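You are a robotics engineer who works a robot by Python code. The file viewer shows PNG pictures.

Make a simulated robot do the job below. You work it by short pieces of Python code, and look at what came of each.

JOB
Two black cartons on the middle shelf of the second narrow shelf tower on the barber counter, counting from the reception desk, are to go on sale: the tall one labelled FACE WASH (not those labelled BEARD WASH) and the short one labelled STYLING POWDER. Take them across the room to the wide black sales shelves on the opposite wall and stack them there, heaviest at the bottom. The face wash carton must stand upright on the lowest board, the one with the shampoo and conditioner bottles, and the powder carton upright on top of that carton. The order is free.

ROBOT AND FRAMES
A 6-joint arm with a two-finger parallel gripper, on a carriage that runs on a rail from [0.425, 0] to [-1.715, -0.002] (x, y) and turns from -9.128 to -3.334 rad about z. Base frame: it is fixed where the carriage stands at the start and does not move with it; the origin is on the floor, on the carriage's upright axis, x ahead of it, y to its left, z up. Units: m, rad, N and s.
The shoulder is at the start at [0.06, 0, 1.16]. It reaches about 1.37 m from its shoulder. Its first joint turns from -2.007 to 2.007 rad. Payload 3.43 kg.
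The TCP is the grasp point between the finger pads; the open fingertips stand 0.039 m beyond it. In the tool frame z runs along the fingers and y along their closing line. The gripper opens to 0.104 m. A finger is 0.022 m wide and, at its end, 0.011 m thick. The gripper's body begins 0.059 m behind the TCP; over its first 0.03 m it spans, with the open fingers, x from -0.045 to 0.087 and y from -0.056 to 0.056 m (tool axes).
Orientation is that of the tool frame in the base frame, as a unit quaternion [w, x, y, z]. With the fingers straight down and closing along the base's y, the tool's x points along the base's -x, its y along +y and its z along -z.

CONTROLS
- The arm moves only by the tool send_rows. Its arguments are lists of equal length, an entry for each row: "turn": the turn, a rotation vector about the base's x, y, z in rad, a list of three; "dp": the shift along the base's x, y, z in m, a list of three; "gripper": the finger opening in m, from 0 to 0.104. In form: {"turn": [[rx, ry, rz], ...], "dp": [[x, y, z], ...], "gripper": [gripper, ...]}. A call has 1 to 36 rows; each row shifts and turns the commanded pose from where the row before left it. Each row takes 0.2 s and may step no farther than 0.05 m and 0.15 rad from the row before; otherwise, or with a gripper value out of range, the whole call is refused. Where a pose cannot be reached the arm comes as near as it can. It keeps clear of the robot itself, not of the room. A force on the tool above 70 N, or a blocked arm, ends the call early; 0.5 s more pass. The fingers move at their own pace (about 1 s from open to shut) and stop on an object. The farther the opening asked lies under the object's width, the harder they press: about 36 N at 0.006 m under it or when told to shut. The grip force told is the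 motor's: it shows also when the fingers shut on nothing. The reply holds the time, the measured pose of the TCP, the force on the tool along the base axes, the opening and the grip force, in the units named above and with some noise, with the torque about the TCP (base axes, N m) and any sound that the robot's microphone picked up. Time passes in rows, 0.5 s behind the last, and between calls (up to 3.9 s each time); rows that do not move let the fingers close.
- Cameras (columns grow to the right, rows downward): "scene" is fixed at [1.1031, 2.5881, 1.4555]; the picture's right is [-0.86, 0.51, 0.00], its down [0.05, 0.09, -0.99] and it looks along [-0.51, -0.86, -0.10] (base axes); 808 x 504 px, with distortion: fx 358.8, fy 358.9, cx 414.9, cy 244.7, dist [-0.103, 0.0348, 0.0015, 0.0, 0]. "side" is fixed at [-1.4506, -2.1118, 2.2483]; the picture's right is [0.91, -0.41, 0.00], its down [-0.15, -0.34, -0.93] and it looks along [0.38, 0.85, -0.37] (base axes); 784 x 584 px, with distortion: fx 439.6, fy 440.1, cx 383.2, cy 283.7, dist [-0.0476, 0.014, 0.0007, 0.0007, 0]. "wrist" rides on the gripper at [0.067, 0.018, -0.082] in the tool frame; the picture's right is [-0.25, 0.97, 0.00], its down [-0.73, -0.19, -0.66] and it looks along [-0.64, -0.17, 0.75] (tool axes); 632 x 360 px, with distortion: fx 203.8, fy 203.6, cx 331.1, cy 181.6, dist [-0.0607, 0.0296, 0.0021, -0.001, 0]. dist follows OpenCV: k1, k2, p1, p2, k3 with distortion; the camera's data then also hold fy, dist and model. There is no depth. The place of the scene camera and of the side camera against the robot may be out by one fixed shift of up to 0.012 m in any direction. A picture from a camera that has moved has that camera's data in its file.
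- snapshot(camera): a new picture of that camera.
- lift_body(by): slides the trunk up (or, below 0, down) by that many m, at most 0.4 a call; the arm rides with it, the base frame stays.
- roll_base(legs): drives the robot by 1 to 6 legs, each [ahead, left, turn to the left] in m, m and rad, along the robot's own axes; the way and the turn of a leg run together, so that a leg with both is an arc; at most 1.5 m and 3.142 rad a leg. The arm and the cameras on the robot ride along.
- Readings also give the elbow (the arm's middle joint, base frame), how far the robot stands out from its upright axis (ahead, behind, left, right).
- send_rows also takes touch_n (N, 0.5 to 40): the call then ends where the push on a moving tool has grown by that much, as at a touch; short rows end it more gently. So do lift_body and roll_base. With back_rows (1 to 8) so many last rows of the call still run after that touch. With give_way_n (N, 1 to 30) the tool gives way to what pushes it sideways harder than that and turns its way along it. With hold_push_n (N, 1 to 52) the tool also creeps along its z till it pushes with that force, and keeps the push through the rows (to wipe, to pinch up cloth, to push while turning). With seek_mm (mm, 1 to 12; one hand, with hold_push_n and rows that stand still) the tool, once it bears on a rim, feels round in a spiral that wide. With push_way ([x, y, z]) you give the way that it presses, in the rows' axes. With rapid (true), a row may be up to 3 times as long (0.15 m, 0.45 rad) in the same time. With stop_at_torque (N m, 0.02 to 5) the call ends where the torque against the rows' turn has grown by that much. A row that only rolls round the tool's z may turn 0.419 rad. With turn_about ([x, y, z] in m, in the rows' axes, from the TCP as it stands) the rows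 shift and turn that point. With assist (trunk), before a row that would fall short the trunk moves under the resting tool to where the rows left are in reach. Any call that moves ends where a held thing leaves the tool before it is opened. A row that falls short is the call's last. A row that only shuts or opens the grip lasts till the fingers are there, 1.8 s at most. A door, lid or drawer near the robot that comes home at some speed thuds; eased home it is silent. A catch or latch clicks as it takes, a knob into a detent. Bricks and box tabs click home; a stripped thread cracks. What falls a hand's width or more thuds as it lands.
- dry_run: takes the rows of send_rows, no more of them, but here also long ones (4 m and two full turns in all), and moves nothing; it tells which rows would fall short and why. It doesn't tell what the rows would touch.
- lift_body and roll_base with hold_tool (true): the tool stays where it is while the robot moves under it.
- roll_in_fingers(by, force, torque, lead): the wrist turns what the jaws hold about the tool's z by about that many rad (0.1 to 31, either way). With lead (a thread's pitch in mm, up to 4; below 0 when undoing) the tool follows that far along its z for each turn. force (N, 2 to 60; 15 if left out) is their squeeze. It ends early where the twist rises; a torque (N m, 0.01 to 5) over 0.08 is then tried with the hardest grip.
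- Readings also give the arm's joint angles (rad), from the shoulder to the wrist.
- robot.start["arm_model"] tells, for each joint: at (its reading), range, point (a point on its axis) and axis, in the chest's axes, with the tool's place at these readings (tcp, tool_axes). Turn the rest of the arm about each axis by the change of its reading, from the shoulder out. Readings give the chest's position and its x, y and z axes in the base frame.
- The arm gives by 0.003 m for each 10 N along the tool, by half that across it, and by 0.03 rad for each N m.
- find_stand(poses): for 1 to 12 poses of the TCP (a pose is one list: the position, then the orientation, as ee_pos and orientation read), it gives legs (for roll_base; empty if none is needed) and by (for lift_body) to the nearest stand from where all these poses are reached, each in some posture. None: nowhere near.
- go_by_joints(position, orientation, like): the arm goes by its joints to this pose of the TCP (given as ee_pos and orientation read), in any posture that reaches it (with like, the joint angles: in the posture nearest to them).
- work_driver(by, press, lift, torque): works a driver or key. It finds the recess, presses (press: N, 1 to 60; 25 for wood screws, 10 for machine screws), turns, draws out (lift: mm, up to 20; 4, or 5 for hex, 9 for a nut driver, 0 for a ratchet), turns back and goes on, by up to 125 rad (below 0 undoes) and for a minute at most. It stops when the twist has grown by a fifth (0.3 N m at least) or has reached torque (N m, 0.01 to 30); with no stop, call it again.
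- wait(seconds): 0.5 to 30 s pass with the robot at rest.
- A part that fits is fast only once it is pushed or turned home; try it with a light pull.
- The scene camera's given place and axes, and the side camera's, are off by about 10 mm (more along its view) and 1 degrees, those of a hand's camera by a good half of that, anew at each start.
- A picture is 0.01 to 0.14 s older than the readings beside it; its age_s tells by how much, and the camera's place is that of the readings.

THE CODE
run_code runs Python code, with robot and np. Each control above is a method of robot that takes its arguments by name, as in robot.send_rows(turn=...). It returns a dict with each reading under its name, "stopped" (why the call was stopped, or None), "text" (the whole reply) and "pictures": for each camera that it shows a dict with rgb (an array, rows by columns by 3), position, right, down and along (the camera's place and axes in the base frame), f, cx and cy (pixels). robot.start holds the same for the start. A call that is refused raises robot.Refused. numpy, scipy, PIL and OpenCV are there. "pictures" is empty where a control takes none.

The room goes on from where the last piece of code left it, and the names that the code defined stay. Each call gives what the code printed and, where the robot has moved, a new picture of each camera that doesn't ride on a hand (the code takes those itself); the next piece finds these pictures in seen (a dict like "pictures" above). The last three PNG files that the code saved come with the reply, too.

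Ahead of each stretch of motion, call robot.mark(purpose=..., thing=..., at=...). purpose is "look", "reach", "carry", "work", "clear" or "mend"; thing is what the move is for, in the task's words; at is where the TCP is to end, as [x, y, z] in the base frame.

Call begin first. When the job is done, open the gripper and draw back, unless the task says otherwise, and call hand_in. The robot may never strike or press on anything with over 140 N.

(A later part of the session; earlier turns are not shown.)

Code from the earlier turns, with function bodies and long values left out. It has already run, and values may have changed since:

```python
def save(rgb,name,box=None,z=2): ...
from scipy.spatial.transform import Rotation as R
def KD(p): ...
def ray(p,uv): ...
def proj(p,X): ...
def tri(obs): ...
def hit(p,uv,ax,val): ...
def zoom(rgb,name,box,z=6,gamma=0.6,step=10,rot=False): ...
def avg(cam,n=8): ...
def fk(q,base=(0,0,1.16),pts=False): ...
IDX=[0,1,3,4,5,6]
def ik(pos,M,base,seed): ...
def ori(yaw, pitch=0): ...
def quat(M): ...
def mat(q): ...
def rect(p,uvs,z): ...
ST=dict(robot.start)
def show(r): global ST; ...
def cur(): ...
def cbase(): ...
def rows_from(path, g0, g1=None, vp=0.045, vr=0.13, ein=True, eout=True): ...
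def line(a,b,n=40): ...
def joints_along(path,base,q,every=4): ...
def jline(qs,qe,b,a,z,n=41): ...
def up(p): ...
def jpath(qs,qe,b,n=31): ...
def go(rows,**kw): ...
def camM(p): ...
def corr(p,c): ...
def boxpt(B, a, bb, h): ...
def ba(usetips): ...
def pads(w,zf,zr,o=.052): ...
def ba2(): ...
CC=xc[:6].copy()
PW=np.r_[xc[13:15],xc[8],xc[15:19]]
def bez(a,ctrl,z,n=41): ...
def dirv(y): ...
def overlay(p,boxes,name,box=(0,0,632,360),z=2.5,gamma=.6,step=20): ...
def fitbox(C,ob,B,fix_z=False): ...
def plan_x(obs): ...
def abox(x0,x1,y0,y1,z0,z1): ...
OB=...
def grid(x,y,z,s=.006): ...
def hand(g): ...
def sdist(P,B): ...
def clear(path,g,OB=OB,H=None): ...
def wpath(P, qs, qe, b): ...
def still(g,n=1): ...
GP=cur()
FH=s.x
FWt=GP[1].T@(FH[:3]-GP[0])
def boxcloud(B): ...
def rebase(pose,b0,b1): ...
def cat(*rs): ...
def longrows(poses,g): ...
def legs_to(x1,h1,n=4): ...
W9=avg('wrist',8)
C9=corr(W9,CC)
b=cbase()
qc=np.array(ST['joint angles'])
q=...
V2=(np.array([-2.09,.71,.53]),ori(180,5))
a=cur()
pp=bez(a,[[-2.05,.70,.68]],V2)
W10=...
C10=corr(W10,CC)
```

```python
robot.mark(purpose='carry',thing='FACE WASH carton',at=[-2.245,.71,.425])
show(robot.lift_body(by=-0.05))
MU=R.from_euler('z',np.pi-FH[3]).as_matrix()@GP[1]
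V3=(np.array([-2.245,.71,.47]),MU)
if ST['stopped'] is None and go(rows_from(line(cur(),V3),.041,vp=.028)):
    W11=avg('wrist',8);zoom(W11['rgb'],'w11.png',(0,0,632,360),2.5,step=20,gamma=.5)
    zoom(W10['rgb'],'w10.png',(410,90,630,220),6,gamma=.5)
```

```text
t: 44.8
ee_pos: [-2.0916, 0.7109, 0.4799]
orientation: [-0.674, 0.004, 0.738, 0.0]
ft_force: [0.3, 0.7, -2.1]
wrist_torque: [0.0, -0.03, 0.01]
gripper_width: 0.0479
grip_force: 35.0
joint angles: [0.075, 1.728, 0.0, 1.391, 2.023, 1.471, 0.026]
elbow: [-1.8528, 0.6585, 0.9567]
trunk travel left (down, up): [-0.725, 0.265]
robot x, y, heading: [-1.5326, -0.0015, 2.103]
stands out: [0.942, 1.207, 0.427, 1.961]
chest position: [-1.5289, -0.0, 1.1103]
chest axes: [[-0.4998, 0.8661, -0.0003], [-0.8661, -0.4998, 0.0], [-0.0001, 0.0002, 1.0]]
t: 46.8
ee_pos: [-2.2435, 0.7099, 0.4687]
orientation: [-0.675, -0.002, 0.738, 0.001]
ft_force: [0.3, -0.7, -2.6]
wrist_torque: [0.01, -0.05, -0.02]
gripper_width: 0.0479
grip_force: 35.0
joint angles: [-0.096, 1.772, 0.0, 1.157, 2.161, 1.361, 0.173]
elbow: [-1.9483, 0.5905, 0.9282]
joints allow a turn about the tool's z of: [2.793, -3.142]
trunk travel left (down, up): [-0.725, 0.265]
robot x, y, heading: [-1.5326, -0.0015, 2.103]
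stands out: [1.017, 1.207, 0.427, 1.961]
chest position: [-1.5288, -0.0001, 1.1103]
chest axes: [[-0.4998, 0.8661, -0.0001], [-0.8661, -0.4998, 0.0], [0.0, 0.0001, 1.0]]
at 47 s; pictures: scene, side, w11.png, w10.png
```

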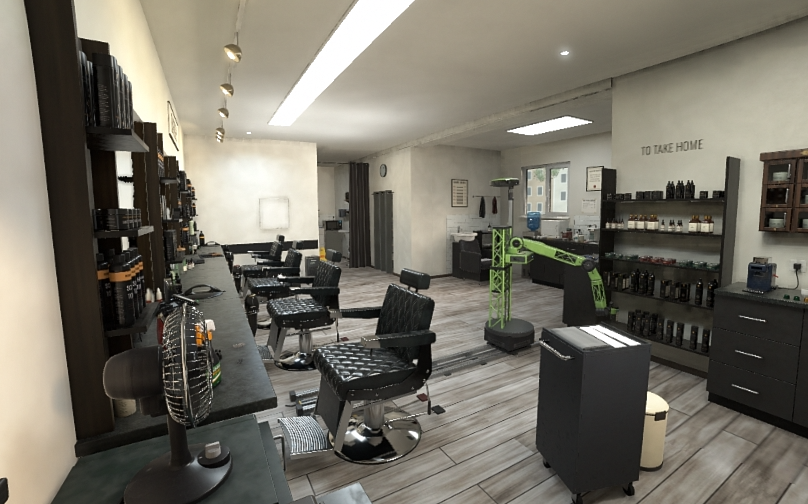

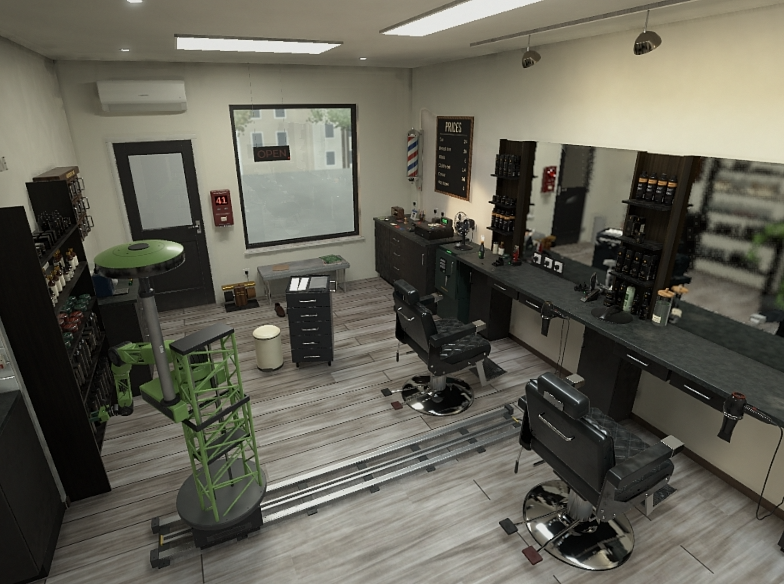

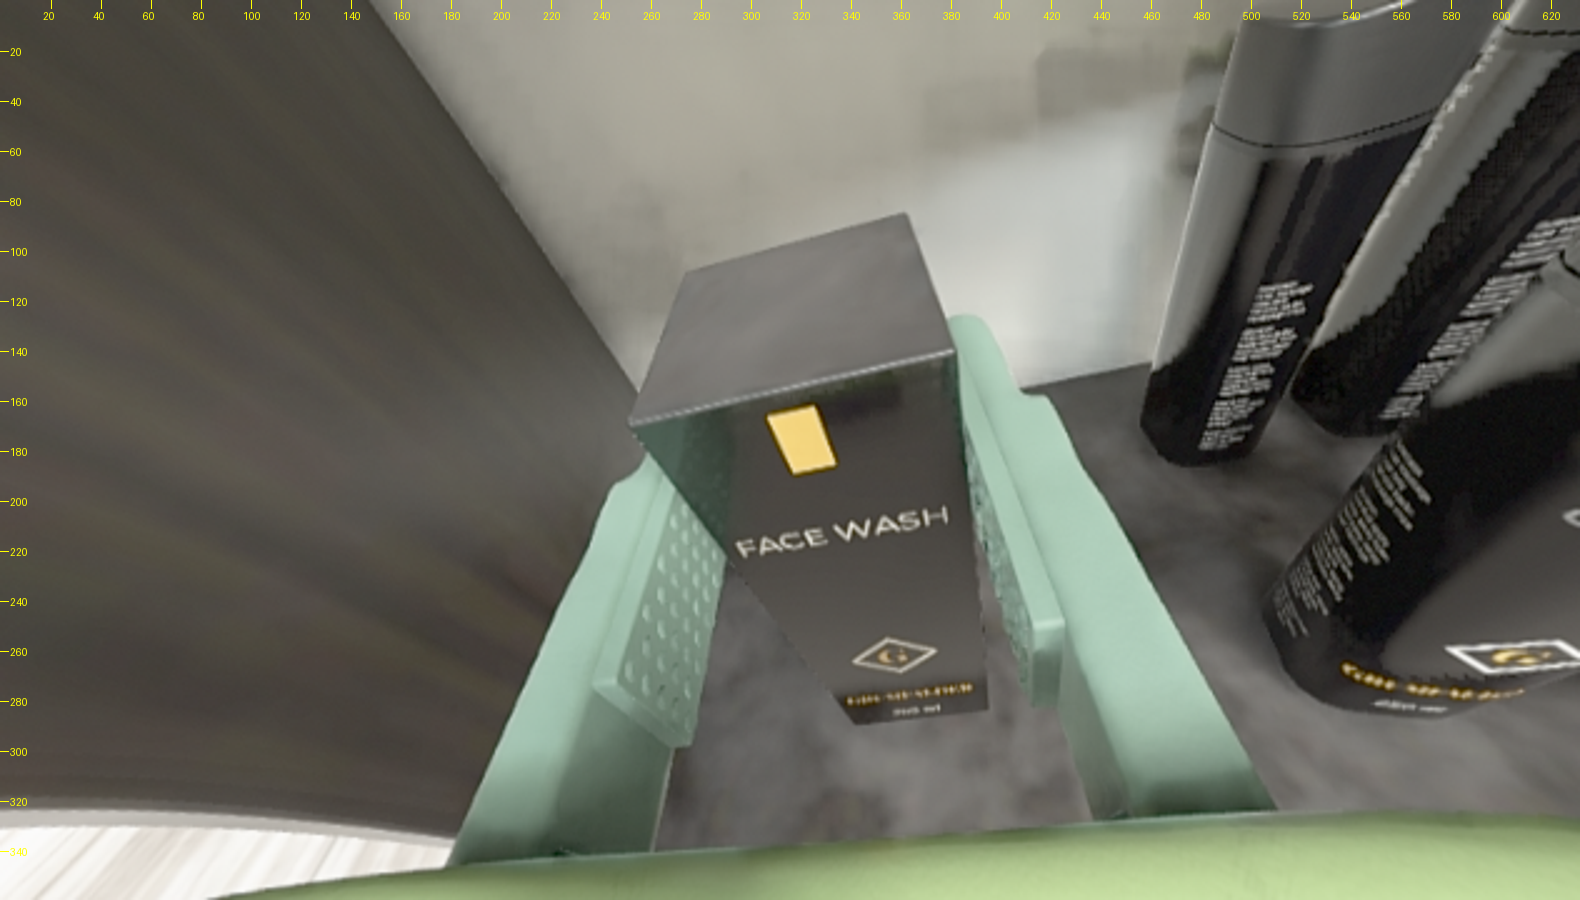

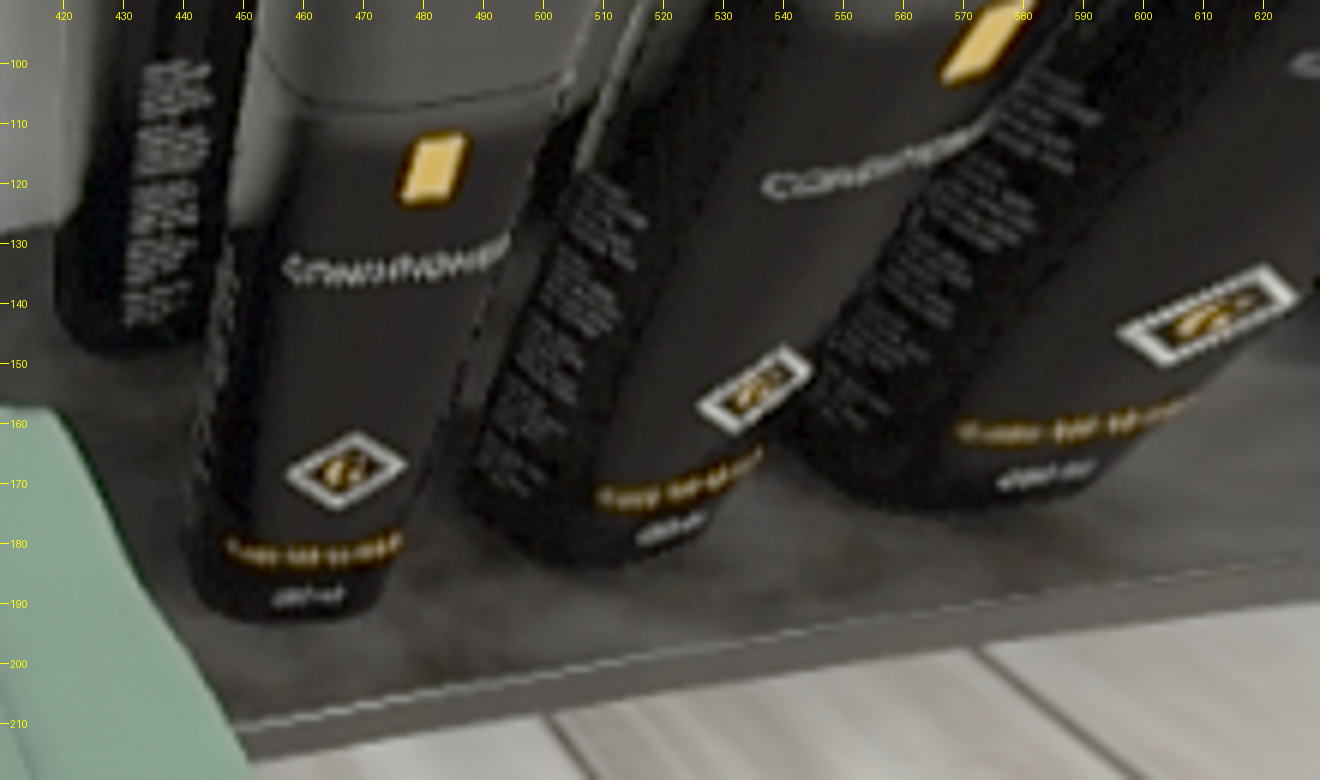

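```python
C11=corr(W11,CC)
X,e=tri([(C10,(460.7,188.8)),(C11,(563.5,282.5))]);print(X,e)
print(tri([(C10,(467.1,167.8)),(C11,(607,262.5))]))
print(hit(C10,(459.5,193.2),0,X[0]))
for z in (.29,.30,.31): print(z,hit(C10,(410,128.5),2,z),hit(C11,(430,150.5),2,z),hit(C10,(452,210),2,z))
```

```text
[-2.2312  0.8686  0.3162] [array([-0.3,  0.2]), array([ 0.7, -0.3])]
(array([-2.2314,  0.8691,  0.362 ]), [array([-0.4,  0.4]), array([ 1.4, -0.7])])
[-2.2312  0.8691  0.3055]
0.29 [-2.4546  0.8575  0.29  ] [-2.4527  0.8416  0.29  ] [-2.2127  0.8519  0.29  ]
0.3 [-2.4407  0.8532  0.3   ] [-2.4418  0.8368  0.3   ] [-2.2067  0.8478  0.3   ]
0.31 [-2.4269  0.8489  0.31  ] [-2.4308  0.8321  0.31  ] [-2.2007  0.8437  0.31  ]
at 47 s; pictures: none, as the robot has not moved
```

```python
dz=[.005]*7+[.003]+[.0012]*14
rows=dict(turn=[[0,0,0]]*len(dz),dp=[[0,0,-d] for d in dz],gripper=[.041]*len(dz))
go(rows,touch_n=3.5)
W12=avg('wrist',6);zoom(W12['rgb'],'w12.png',(220,60,460,320),4,gamma=.5)
print(cur()[1]@GP[1].T@[0,0,1],cur()[0]+cur()[1]@FWt)
```

```text
t: 50.6
ee_pos: [-2.2435, 0.7095, 0.4245]
orientation: [-0.675, -0.001, 0.738, 0.001]
ft_force: [0.5, 0.5, 0.5]
wrist_torque: [-0.05, 0.02, -0.02]
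gripper_width: 0.0479
grip_force: 35.3
joint angles: [-0.094, 1.85, 0.0, 1.042, 2.154, 1.34, 0.206]
elbow: [-1.9349, 0.5809, 0.877]
joints allow a turn about the tool's z of: [2.793, -3.142]
trunk travel left (down, up): [-0.726, 0.264]
robot x, y, heading: [-1.5326, -0.0015, 2.103]
stands out: [1.017, 1.207, 0.427, 1.961]
chest position: [-1.5288, -0.0002, 1.1103]
chest axes: [[-0.4998, 0.8661, 0.0], [-0.8661, -0.4998, 0.0], [0.0, 0.0, 1.0]]
stopped in row 17: the force on the tool changed by as much as was asked; the commanded pose now lies on the row's line, as far along as the tool got
[ 0.0013 -0.0005  1.    ] [-2.2611  0.7089  0.3023]
at 51 s; pictures: scene, side, w12.png
```

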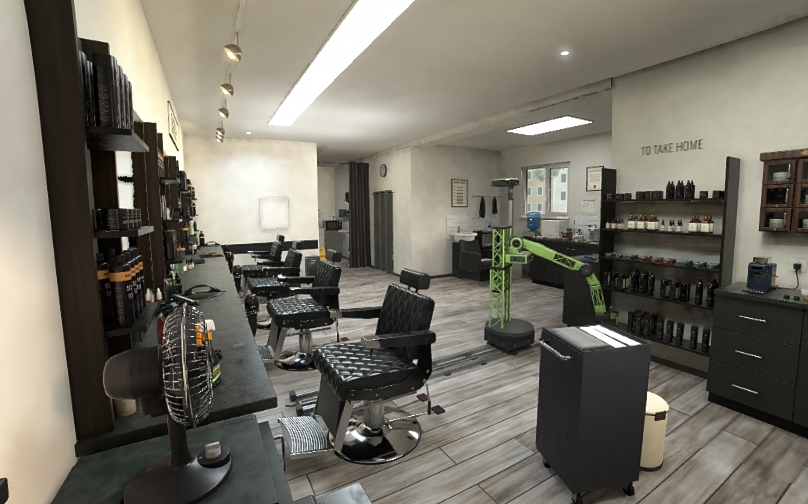

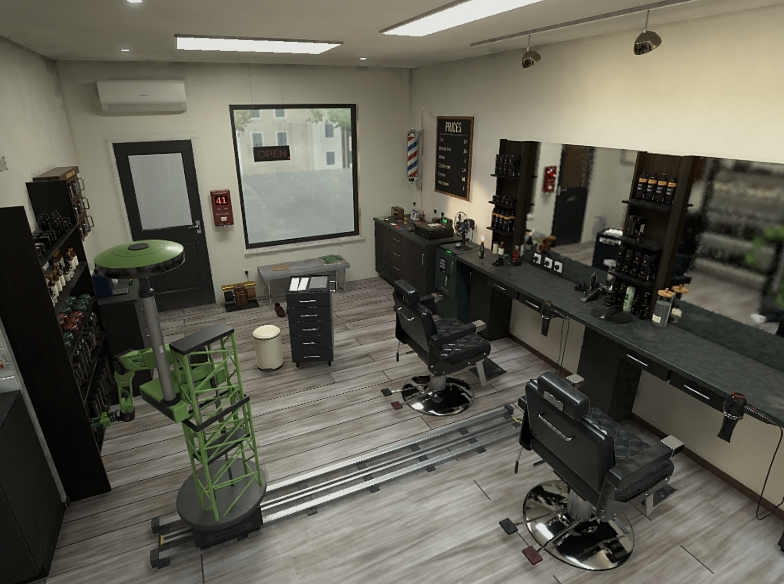

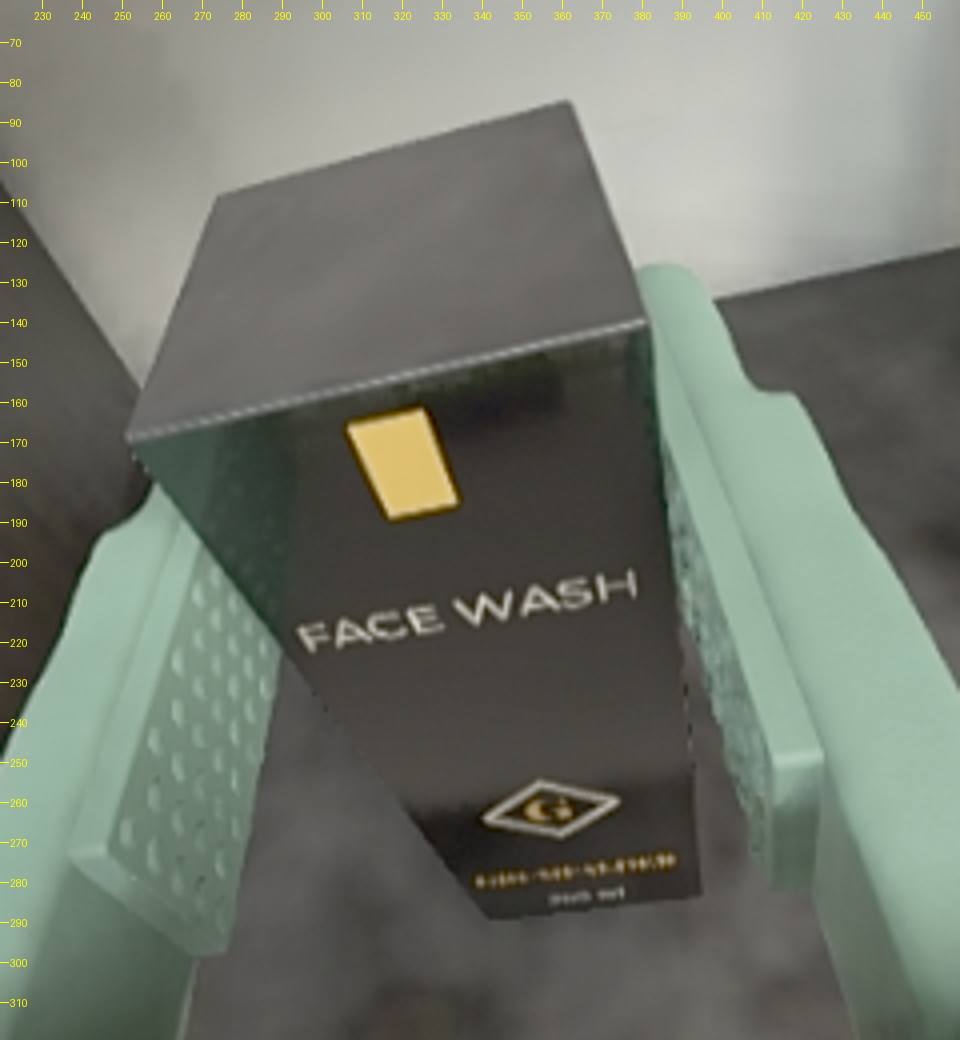

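```python
a=cur();b=cbase();qc=np.array(ST['joint angles'])
FS=np.r_[a[0]+a[1]@FWt,np.pi,FH[4:]]
PW[:2]=[1.3154,-.2147];yp=6.6
GPW=np.array([PW[0],PW[1],1.456])-.011*dirv(yp)
B2=(.12,-.12,b[2])
TR=rebase((GPW-.16*dirv(yp)+[0,0,.02],ori(yp,5)),B2,b);print(TR,ik(GPW,ori(yp,5),B2,[0,.5,0,1.5,2.3,.6,.6]))
BK=(a[0]+[.075,0,.006],a[1])
p1=line(a,BK);p2=bez(BK,[BK[0]+[.17,0,.02],[-1.98,.82,.9]],TR,61)
OS={'fw':FS,'board':abox(-2.45,-2.2,.53,1.57,.28,.302),'above':abox(-2.45,-2.195,.53,1.57,.63,1.85),'panel':abox(-2.45,-2.195,.53,.565,0,1.85),'bottles':abox(-2.45,-2.22,.84,1.5,.3,.52)}
clear(p1,.072,OS);clear(p2,.072,OS);joints_along(p2,b,qc,10)
rows=cat(rows_from(p1,.072,vp=.025,eout=False),rows_from(p2,.072,vp=.048,ein=False));print(len(rows['dp']))
d=robot.dry_run(**rows)['text'];print(d)
robot.mark(purpose='clear',thing='FACE WASH carton',at=TR[0].tolist())
show(robot.send_rows(**still(.072)))
W13=avg('wrist',6);overlay(corr(W13,CC),[FS],'w13.png',(220,60,460,320),4,.5,10)
```

```text
(array([-1.9565,  0.9611,  1.476 ]), array([[-0.06  ,  0.7258, -0.6853],
       [ 0.0633,  0.6879,  0.7231],
       [ 0.9962,  0.    , -0.0872]])) (array([0.1303, 0.7307, 0.    , 1.1997, 2.1755, 0.4475, 0.8835]), np.float64(4.336686756185498e-11))
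{'fw': (0.0119, 4), 'board': (0.085, 0), 'above': (0.1133, 0), 'panel': (0.0818, 0), 'bottles': (0.075, 0)}
{'fw': (0.0312, 0), 'board': (0.1139, 0), 'above': (0.1079, 21), 'panel': (0.0951, 0), 'bottles': (0.0843, 0)}
[-2.1685  0.7095  0.4305] [-0.0188  1.8143  1.1895  2.0984  1.4114  0.1165] 0.0
[-2.0954  0.7183  0.4749] [ 0.0521  1.7311  1.4205  2.1785  1.4879 -0.0108] 0.0
[-2.0432  0.7434  0.5824] [ 0.1096  1.5711  1.6652  2.2598  1.5427 -0.0755] 0.0
[-2.0076  0.7824  0.7448] [ 0.1508  1.3359  1.8809  2.353   1.5359 -0.0552] 0.0
[-1.9841  0.8332  0.9534] [0.177  1.0325 1.9978 2.4496 1.3972 0.07  ] 0.0
[-1.9686  0.8935  1.1999] [0.1924 0.7156 1.9278 2.4912 1.0711 0.294 ] 0.0
[-1.9565  0.9611  1.476 ] [0.2024 0.5075 1.6018 2.3144 0.6106 0.6871] 0.0
29
every row is in reach
t: 51.4
ee_pos: [-2.2435, 0.7095, 0.4245]
orientation: [-0.676, -0.002, 0.737, 0.0]
ft_force: [-0.4, -0.1, 0.1]
mean force: [0.2, 0.19, 0.18]
wrist_torque: [0.0, -0.03, 0.02]
gripper_width: 0.0717
grip_force: 0.0
joint angles: [-0.094, 1.85, 0.0, 1.042, 2.154, 1.34, 0.206]
elbow: [-1.9349, 0.5809, 0.877]
joints allow a turn about the tool's z of: [2.793, -3.142]
trunk travel left (down, up): [-0.726, 0.264]
robot x, y, heading: [-1.5326, -0.0015, 2.103]
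stands out: [1.03, 1.207, 0.427, 1.961]
chest position: [-1.5288, -0.0002, 1.1103]
chest axes: [[-0.4999, 0.8661, 0.0], [-0.8661, -0.4999, 0.0], [0.0, 0.0, 1.0]]
at 51 s; pictures: scene, side, w13.png
```

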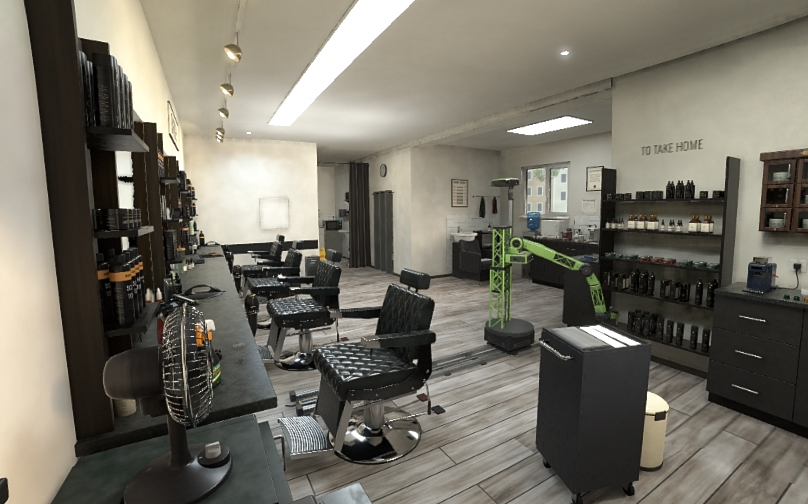

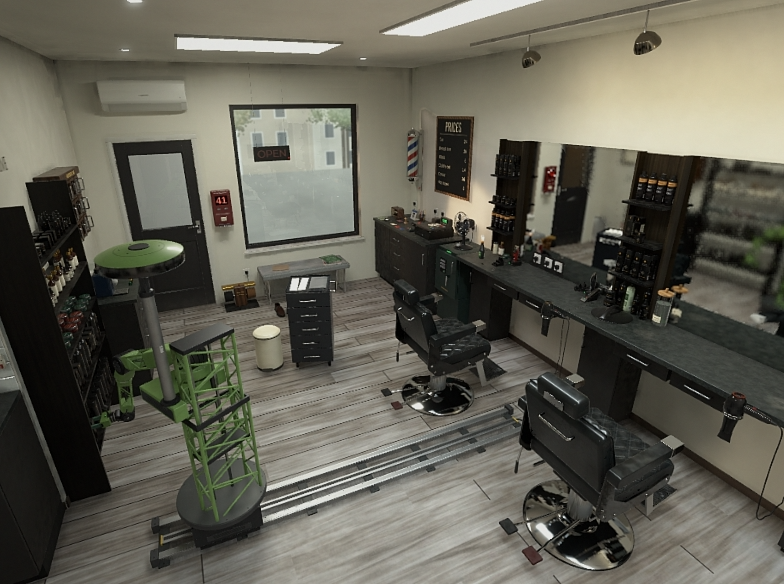

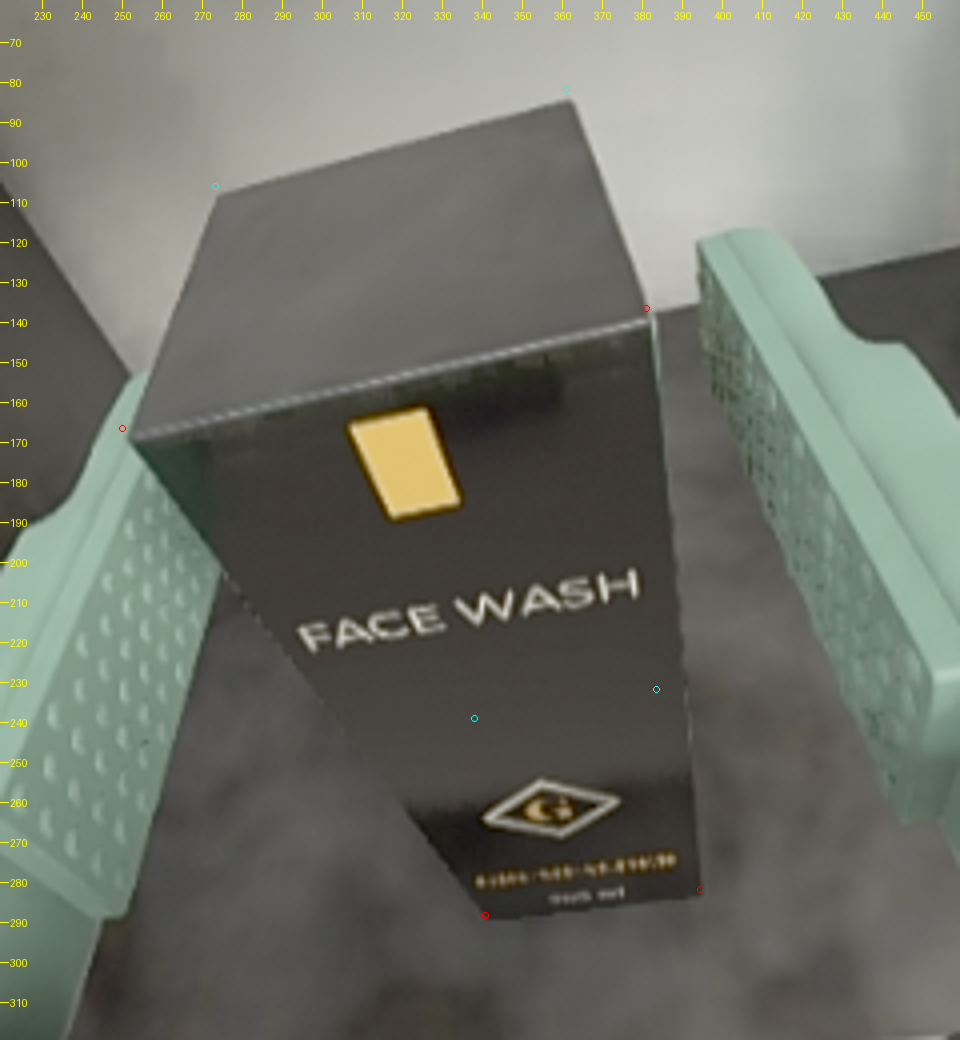

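```python
if go(rows):
    robot.mark(purpose='reach',thing='STYLING POWDER carton',at=GPW.tolist())
    show(robot.roll_base(legs=legs_to(B2[0],B2[1])))
    W14=avg('wrist',8);overlay(corr(W14,CC),[PW],'w14.png')
    S3=avg('side',4);zoom(S3['rgb'],'side3.png',(60,370,140,470),8,gamma=.5)
```

```text
t: 57.7
ee_pos: [-1.9573, 0.9608, 1.4764]
orientation: [-0.621, 0.288, 0.679, 0.266]
ft_force: [0.0, -0.5, -0.1]
wrist_torque: [0.0, 0.04, -0.04]
gripper_width: 0.0717
grip_force: 0.1
joint angles: [0.206, 0.511, 0.0, 1.595, 2.293, 0.614, 0.7]
elbow: [-1.6786, 0.4087, 1.6901]
joints allow a turn about the tool's z of: [2.269, -3.665]
trunk travel left (down, up): [-0.726, 0.264]
robot x, y, heading: [-1.5326, -0.0015, 2.103]
stands out: [1.092, 1.207, 0.427, 1.961]
chest position: [-1.5289, -0.0001, 1.1103]
chest axes: [[-0.4998, 0.8661, -0.0001], [-0.8661, -0.4998, -0.0001], [-0.0001, 0.0001, 1.0]]
t: 67.1
ee_pos: [1.1425, -0.2131, 1.4765]
orientation: [-0.048, 0.735, 0.055, 0.674]
ft_force: [0.8, -0.7, 0.1]
wrist_torque: [0.0, -0.01, 0.01]
gripper_width: 0.0717
grip_force: 0.2
joint angles: [0.206, 0.511, 0.0, 1.597, 2.297, 0.616, 0.696]
elbow: [0.531, -0.1225, 1.6895]
trunk travel left (down, up): [-0.726, 0.264]
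robot x, y, heading: [0.1119, -0.0008, -0.097]
stands out: [1.092, 2.059, 0.381, 0.337]
chest position: [0.1124, 0.0002, 1.1103]
chest axes: [[0.9952, -0.098, -0.0001], [0.098, 0.9952, -0.0001], [0.0001, 0.0001, 1.0]]
at 67 s; pictures: scene, side, w14.png, side3.png
```

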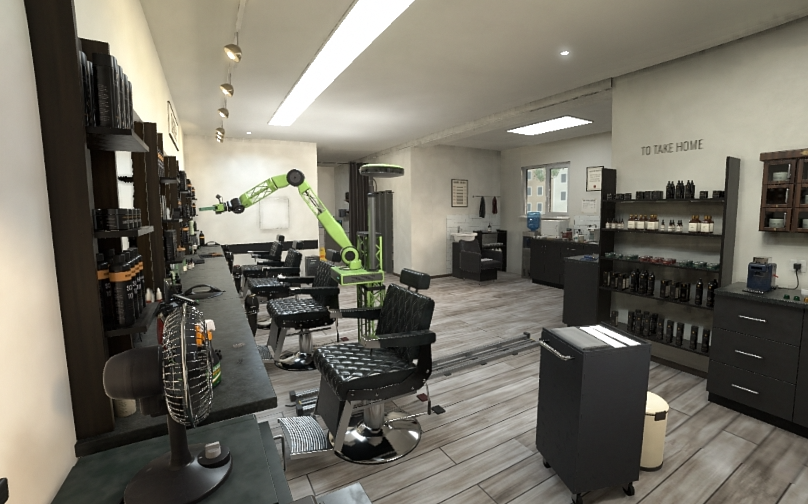

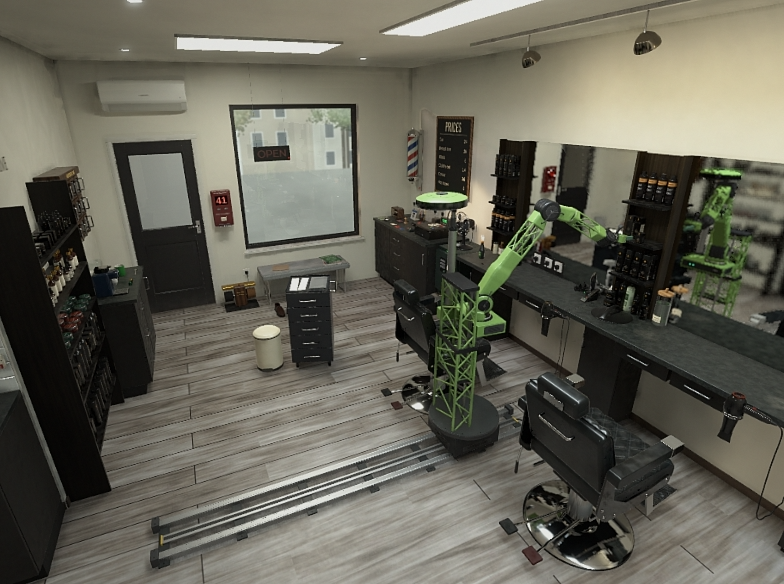

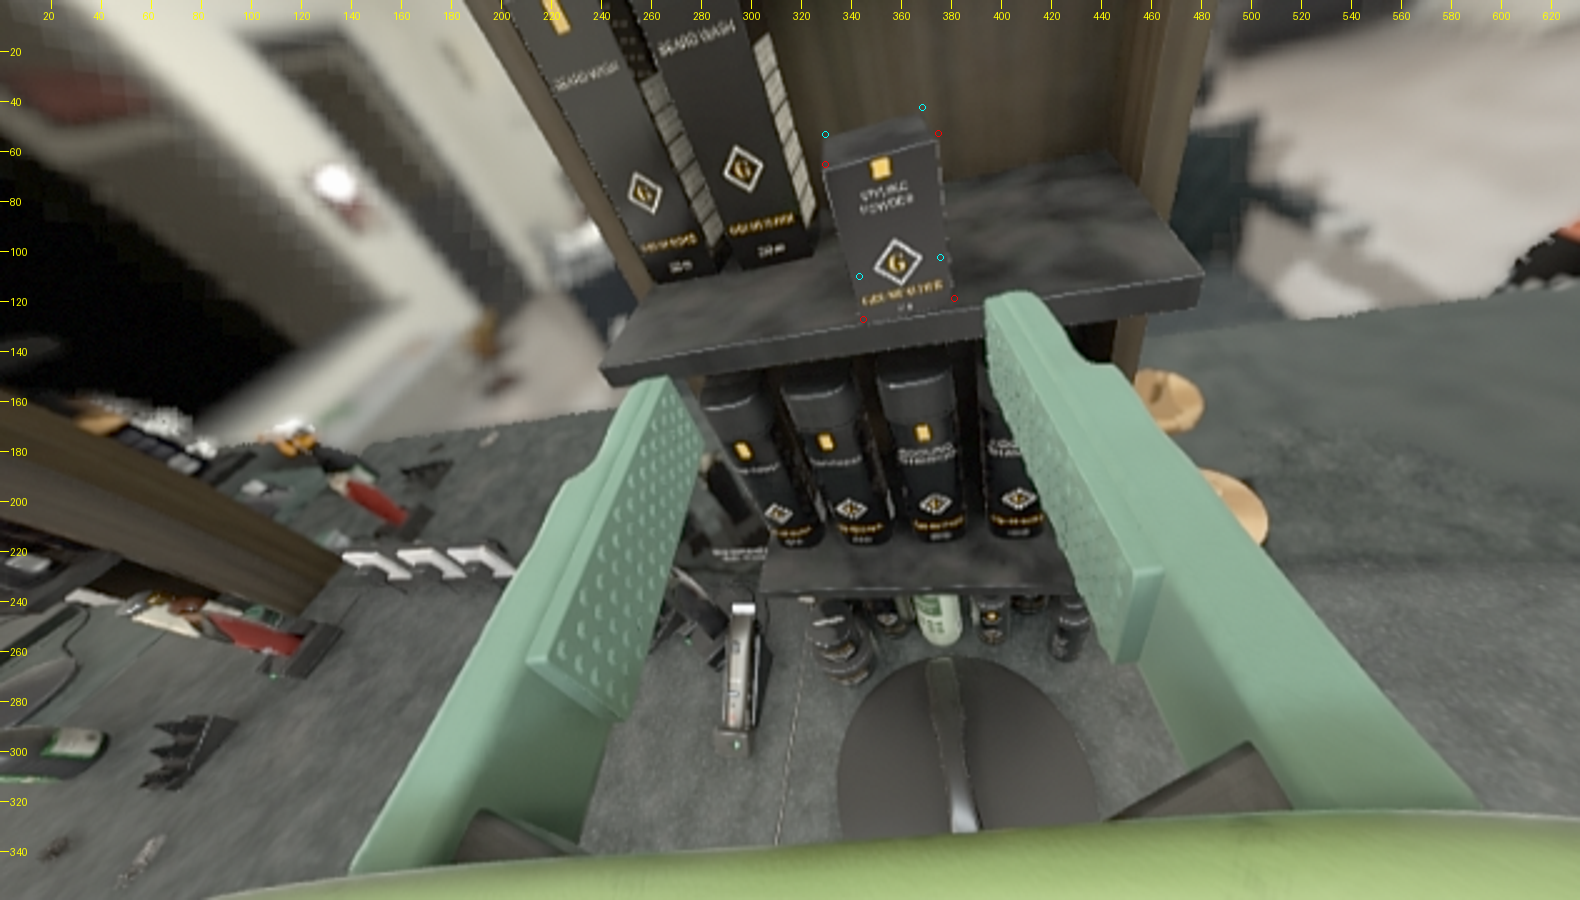

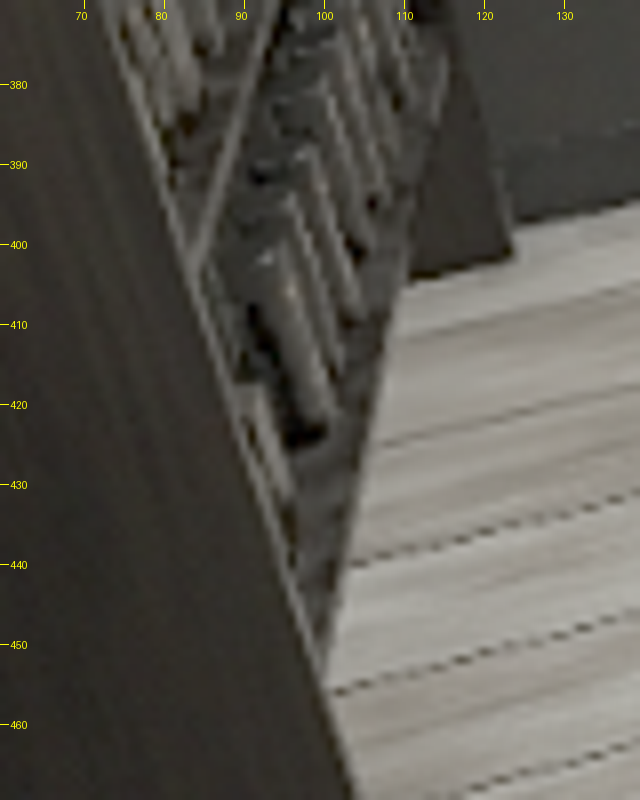

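```python
PG=(GPW-.07*dirv(yp)+[0,0,.003],ori(yp,5))
if go(rows_from(bez(cur(),[GPW-.11*dirv(yp)+[0,0,.005]],PG),.072,vp=.025)):
    W15=avg('wrist',8);overlay(corr(W15,CC),[PW],'w15.png',(240,50,440,240),6,.5,10)
```

```text
t: 68.8
ee_pos: [1.2362, -0.2255, 1.4598]
orientation: [-0.039, 0.737, 0.042, 0.673]
ft_force: [-0.7, -0.4, -0.7]
wrist_torque: [0.01, 0.0, 0.03]
gripper_width: 0.0717
grip_force: 0.0
joint angles: [0.18, 0.642, 0.0, 1.374, 2.258, 0.517, 0.775]
elbow: [0.6071, -0.129, 1.6361]
joints allow a turn about the tool's z of: [2.269, -3.665]
trunk travel left (down, up): [-0.726, 0.264]
robot x, y, heading: [0.1124, -0.0009, -0.097]
stands out: [1.183, 2.06, 0.38, 0.338]
chest position: [0.1128, 0.0001, 1.1103]
chest axes: [[0.9952, -0.0982, -0.0001], [0.0982, 0.9952, 0.0], [0.0001, -0.0001, 1.0]]
at 69 s; pictures: scene, side, w15.png
```

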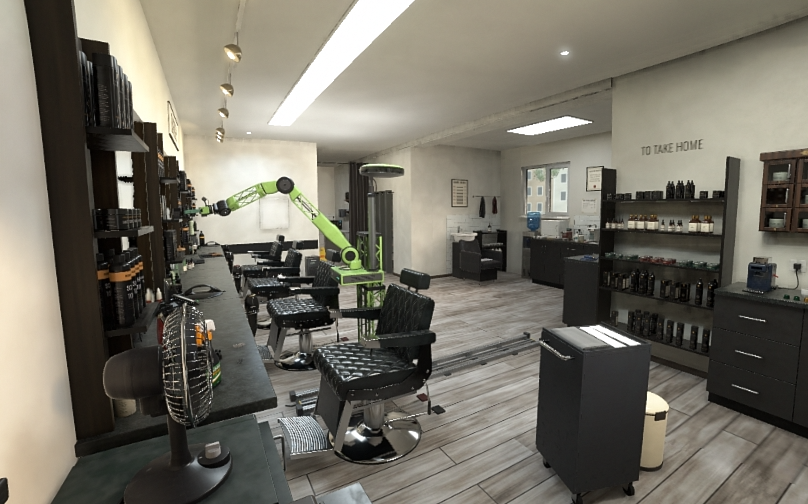

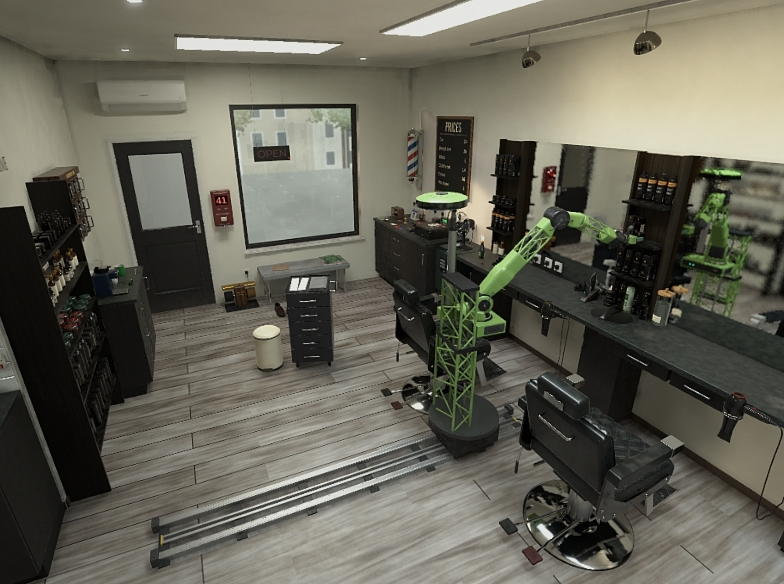

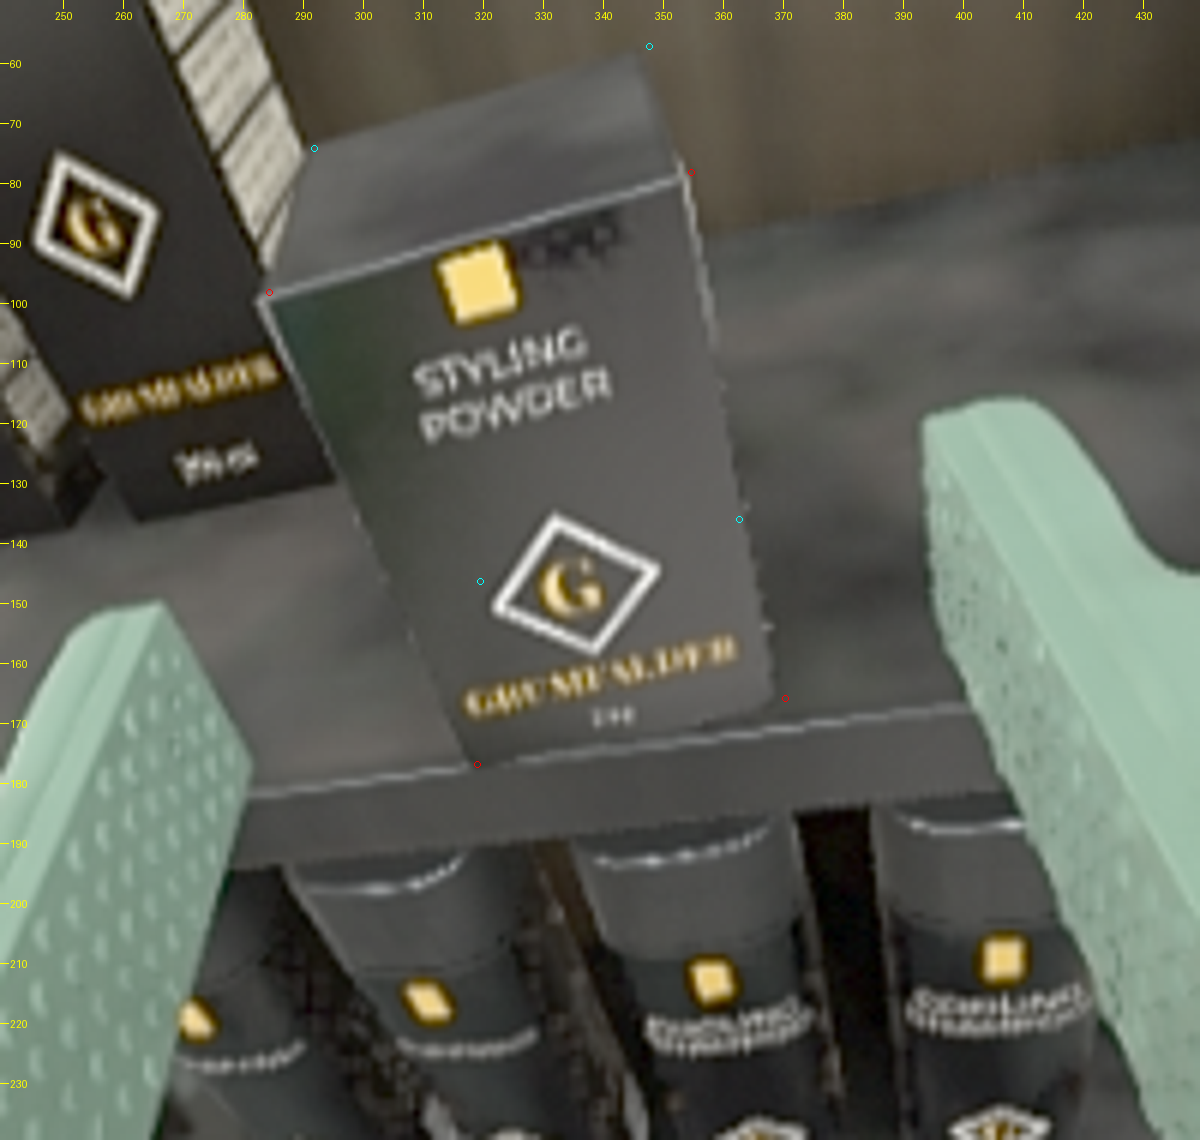

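```python
C15=corr(W15,CC)
ob=[((-1,1,1),(282.5,99.3)),((-1,-1,1),(353.6,79.2)),((1,1,1),(290.3,74.7)),((1,-1,1),(345.7,58)),((-1,1,0),(317.7,177.3)),((-1,-1,0),(369,166.3))]
PW2=fitbox(C15,ob,PW);yp=np.degrees(PW2[3])
GPW=np.array([PW2[0],PW2[1],1.456])-.011*dirv(yp)
OB['pw']=PW2;O3={k:v for k,v in OB.items() if k!='fw'}
pp=line(cur(),(GPW,ori(yp,5)));clear(pp,.072,O3)
if go(rows_from(pp,.072,vp=.018)):
    W16=avg('wrist',4)
    # gold mark must be where it is expected before closing
    C16=corr(W16,CC);u,v=proj(C16,boxpt(PW2,-1,0,.9))[0];col=W16['rgb'][int(v)-1:int(v)+2,int(u)-1:int(u)+2].mean((0,1));print(u,v,col)
    if col[0]>col[2]+25:
        show(robot.send_rows(**still(.038)))
    W17=avg('wrist',8);GP2=cur();overlay(corr(W17,CC),[PW2],'w17.png',(220,60,460,320),4,.5,10)
```

```text
[ 1.3149 -0.2135  1.4133  0.126 ] 7.221457590408484 [ 0.2619 -0.1637 -0.6523 -0.2898 -0.1311  0.2976  0.3416 -0.0126  0.2572
  0.2472  0.0863  0.0848 -0.    ]
{'pw': (0.0127, 10), 'beard': (0.0375, 39), 'shelf': (0.0286, 39), 'upper': (0.1161, 39), 'panelR': (0.0913, 39), 'panelL': (0.1261, 39), 'back': (0.0976, 39)}
t: 70.4
ee_pos: [1.3028, -0.2138, 1.4567]
orientation: [-0.04, 0.735, 0.046, 0.675]
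ft_force: [-0.4, 0.5, 0.4]
wrist_torque: [-0.01, 0.01, 0.0]
gripper_width: 0.0717
grip_force: 0.0
joint angles: [0.15, 0.742, 0.0, 1.18, 2.154, 0.447, 0.902]
elbow: [0.6535, -0.1309, 1.5883]
joints allow a turn about the tool's z of: [2.094, -3.84]
trunk travel left (down, up): [-0.726, 0.264]
robot x, y, heading: [0.1124, -0.0008, -0.097]
stands out: [1.249, 2.06, 0.38, 0.338]
chest position: [0.1126, 0.0001, 1.1103]
chest axes: [[0.9952, -0.0982, 0.0001], [0.0982, 0.9952, 0.0], [-0.0001, 0.0, 1.0]]
322.4099537813176 173.60010781444814 [120.4444  95.0556  36.8611]
t: 71.5
ee_pos: [1.3034, -0.2139, 1.4557]
orientation: [-0.04, 0.735, 0.046, 0.675]
ft_force: [0.2, 0.8, 0.5]
mean force: [0.1, 0.18, -0.26]
wrist_torque: [0.0, -0.02, -0.01]
gripper_width: 0.0433
grip_force: 24.5
joint angles: [0.15, 0.744, 0.0, 1.178, 2.154, 0.447, 0.904]
elbow: [0.6579, -0.1305, 1.5878]
joints allow a turn about the tool's z of: [2.094, -3.84]
trunk travel left (down, up): [-0.726, 0.264]
robot x, y, heading: [0.1124, -0.0008, -0.097]
stands out: [1.242, 2.06, 0.38, 0.338]
chest position: [0.1128, 0.0001, 1.1103]
chest axes: [[0.9952, -0.0982, 0.0], [0.0982, 0.9952, 0.0], [0.0, 0.0, 1.0]]
at 72 s; pictures: scene, side, w17.png
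```

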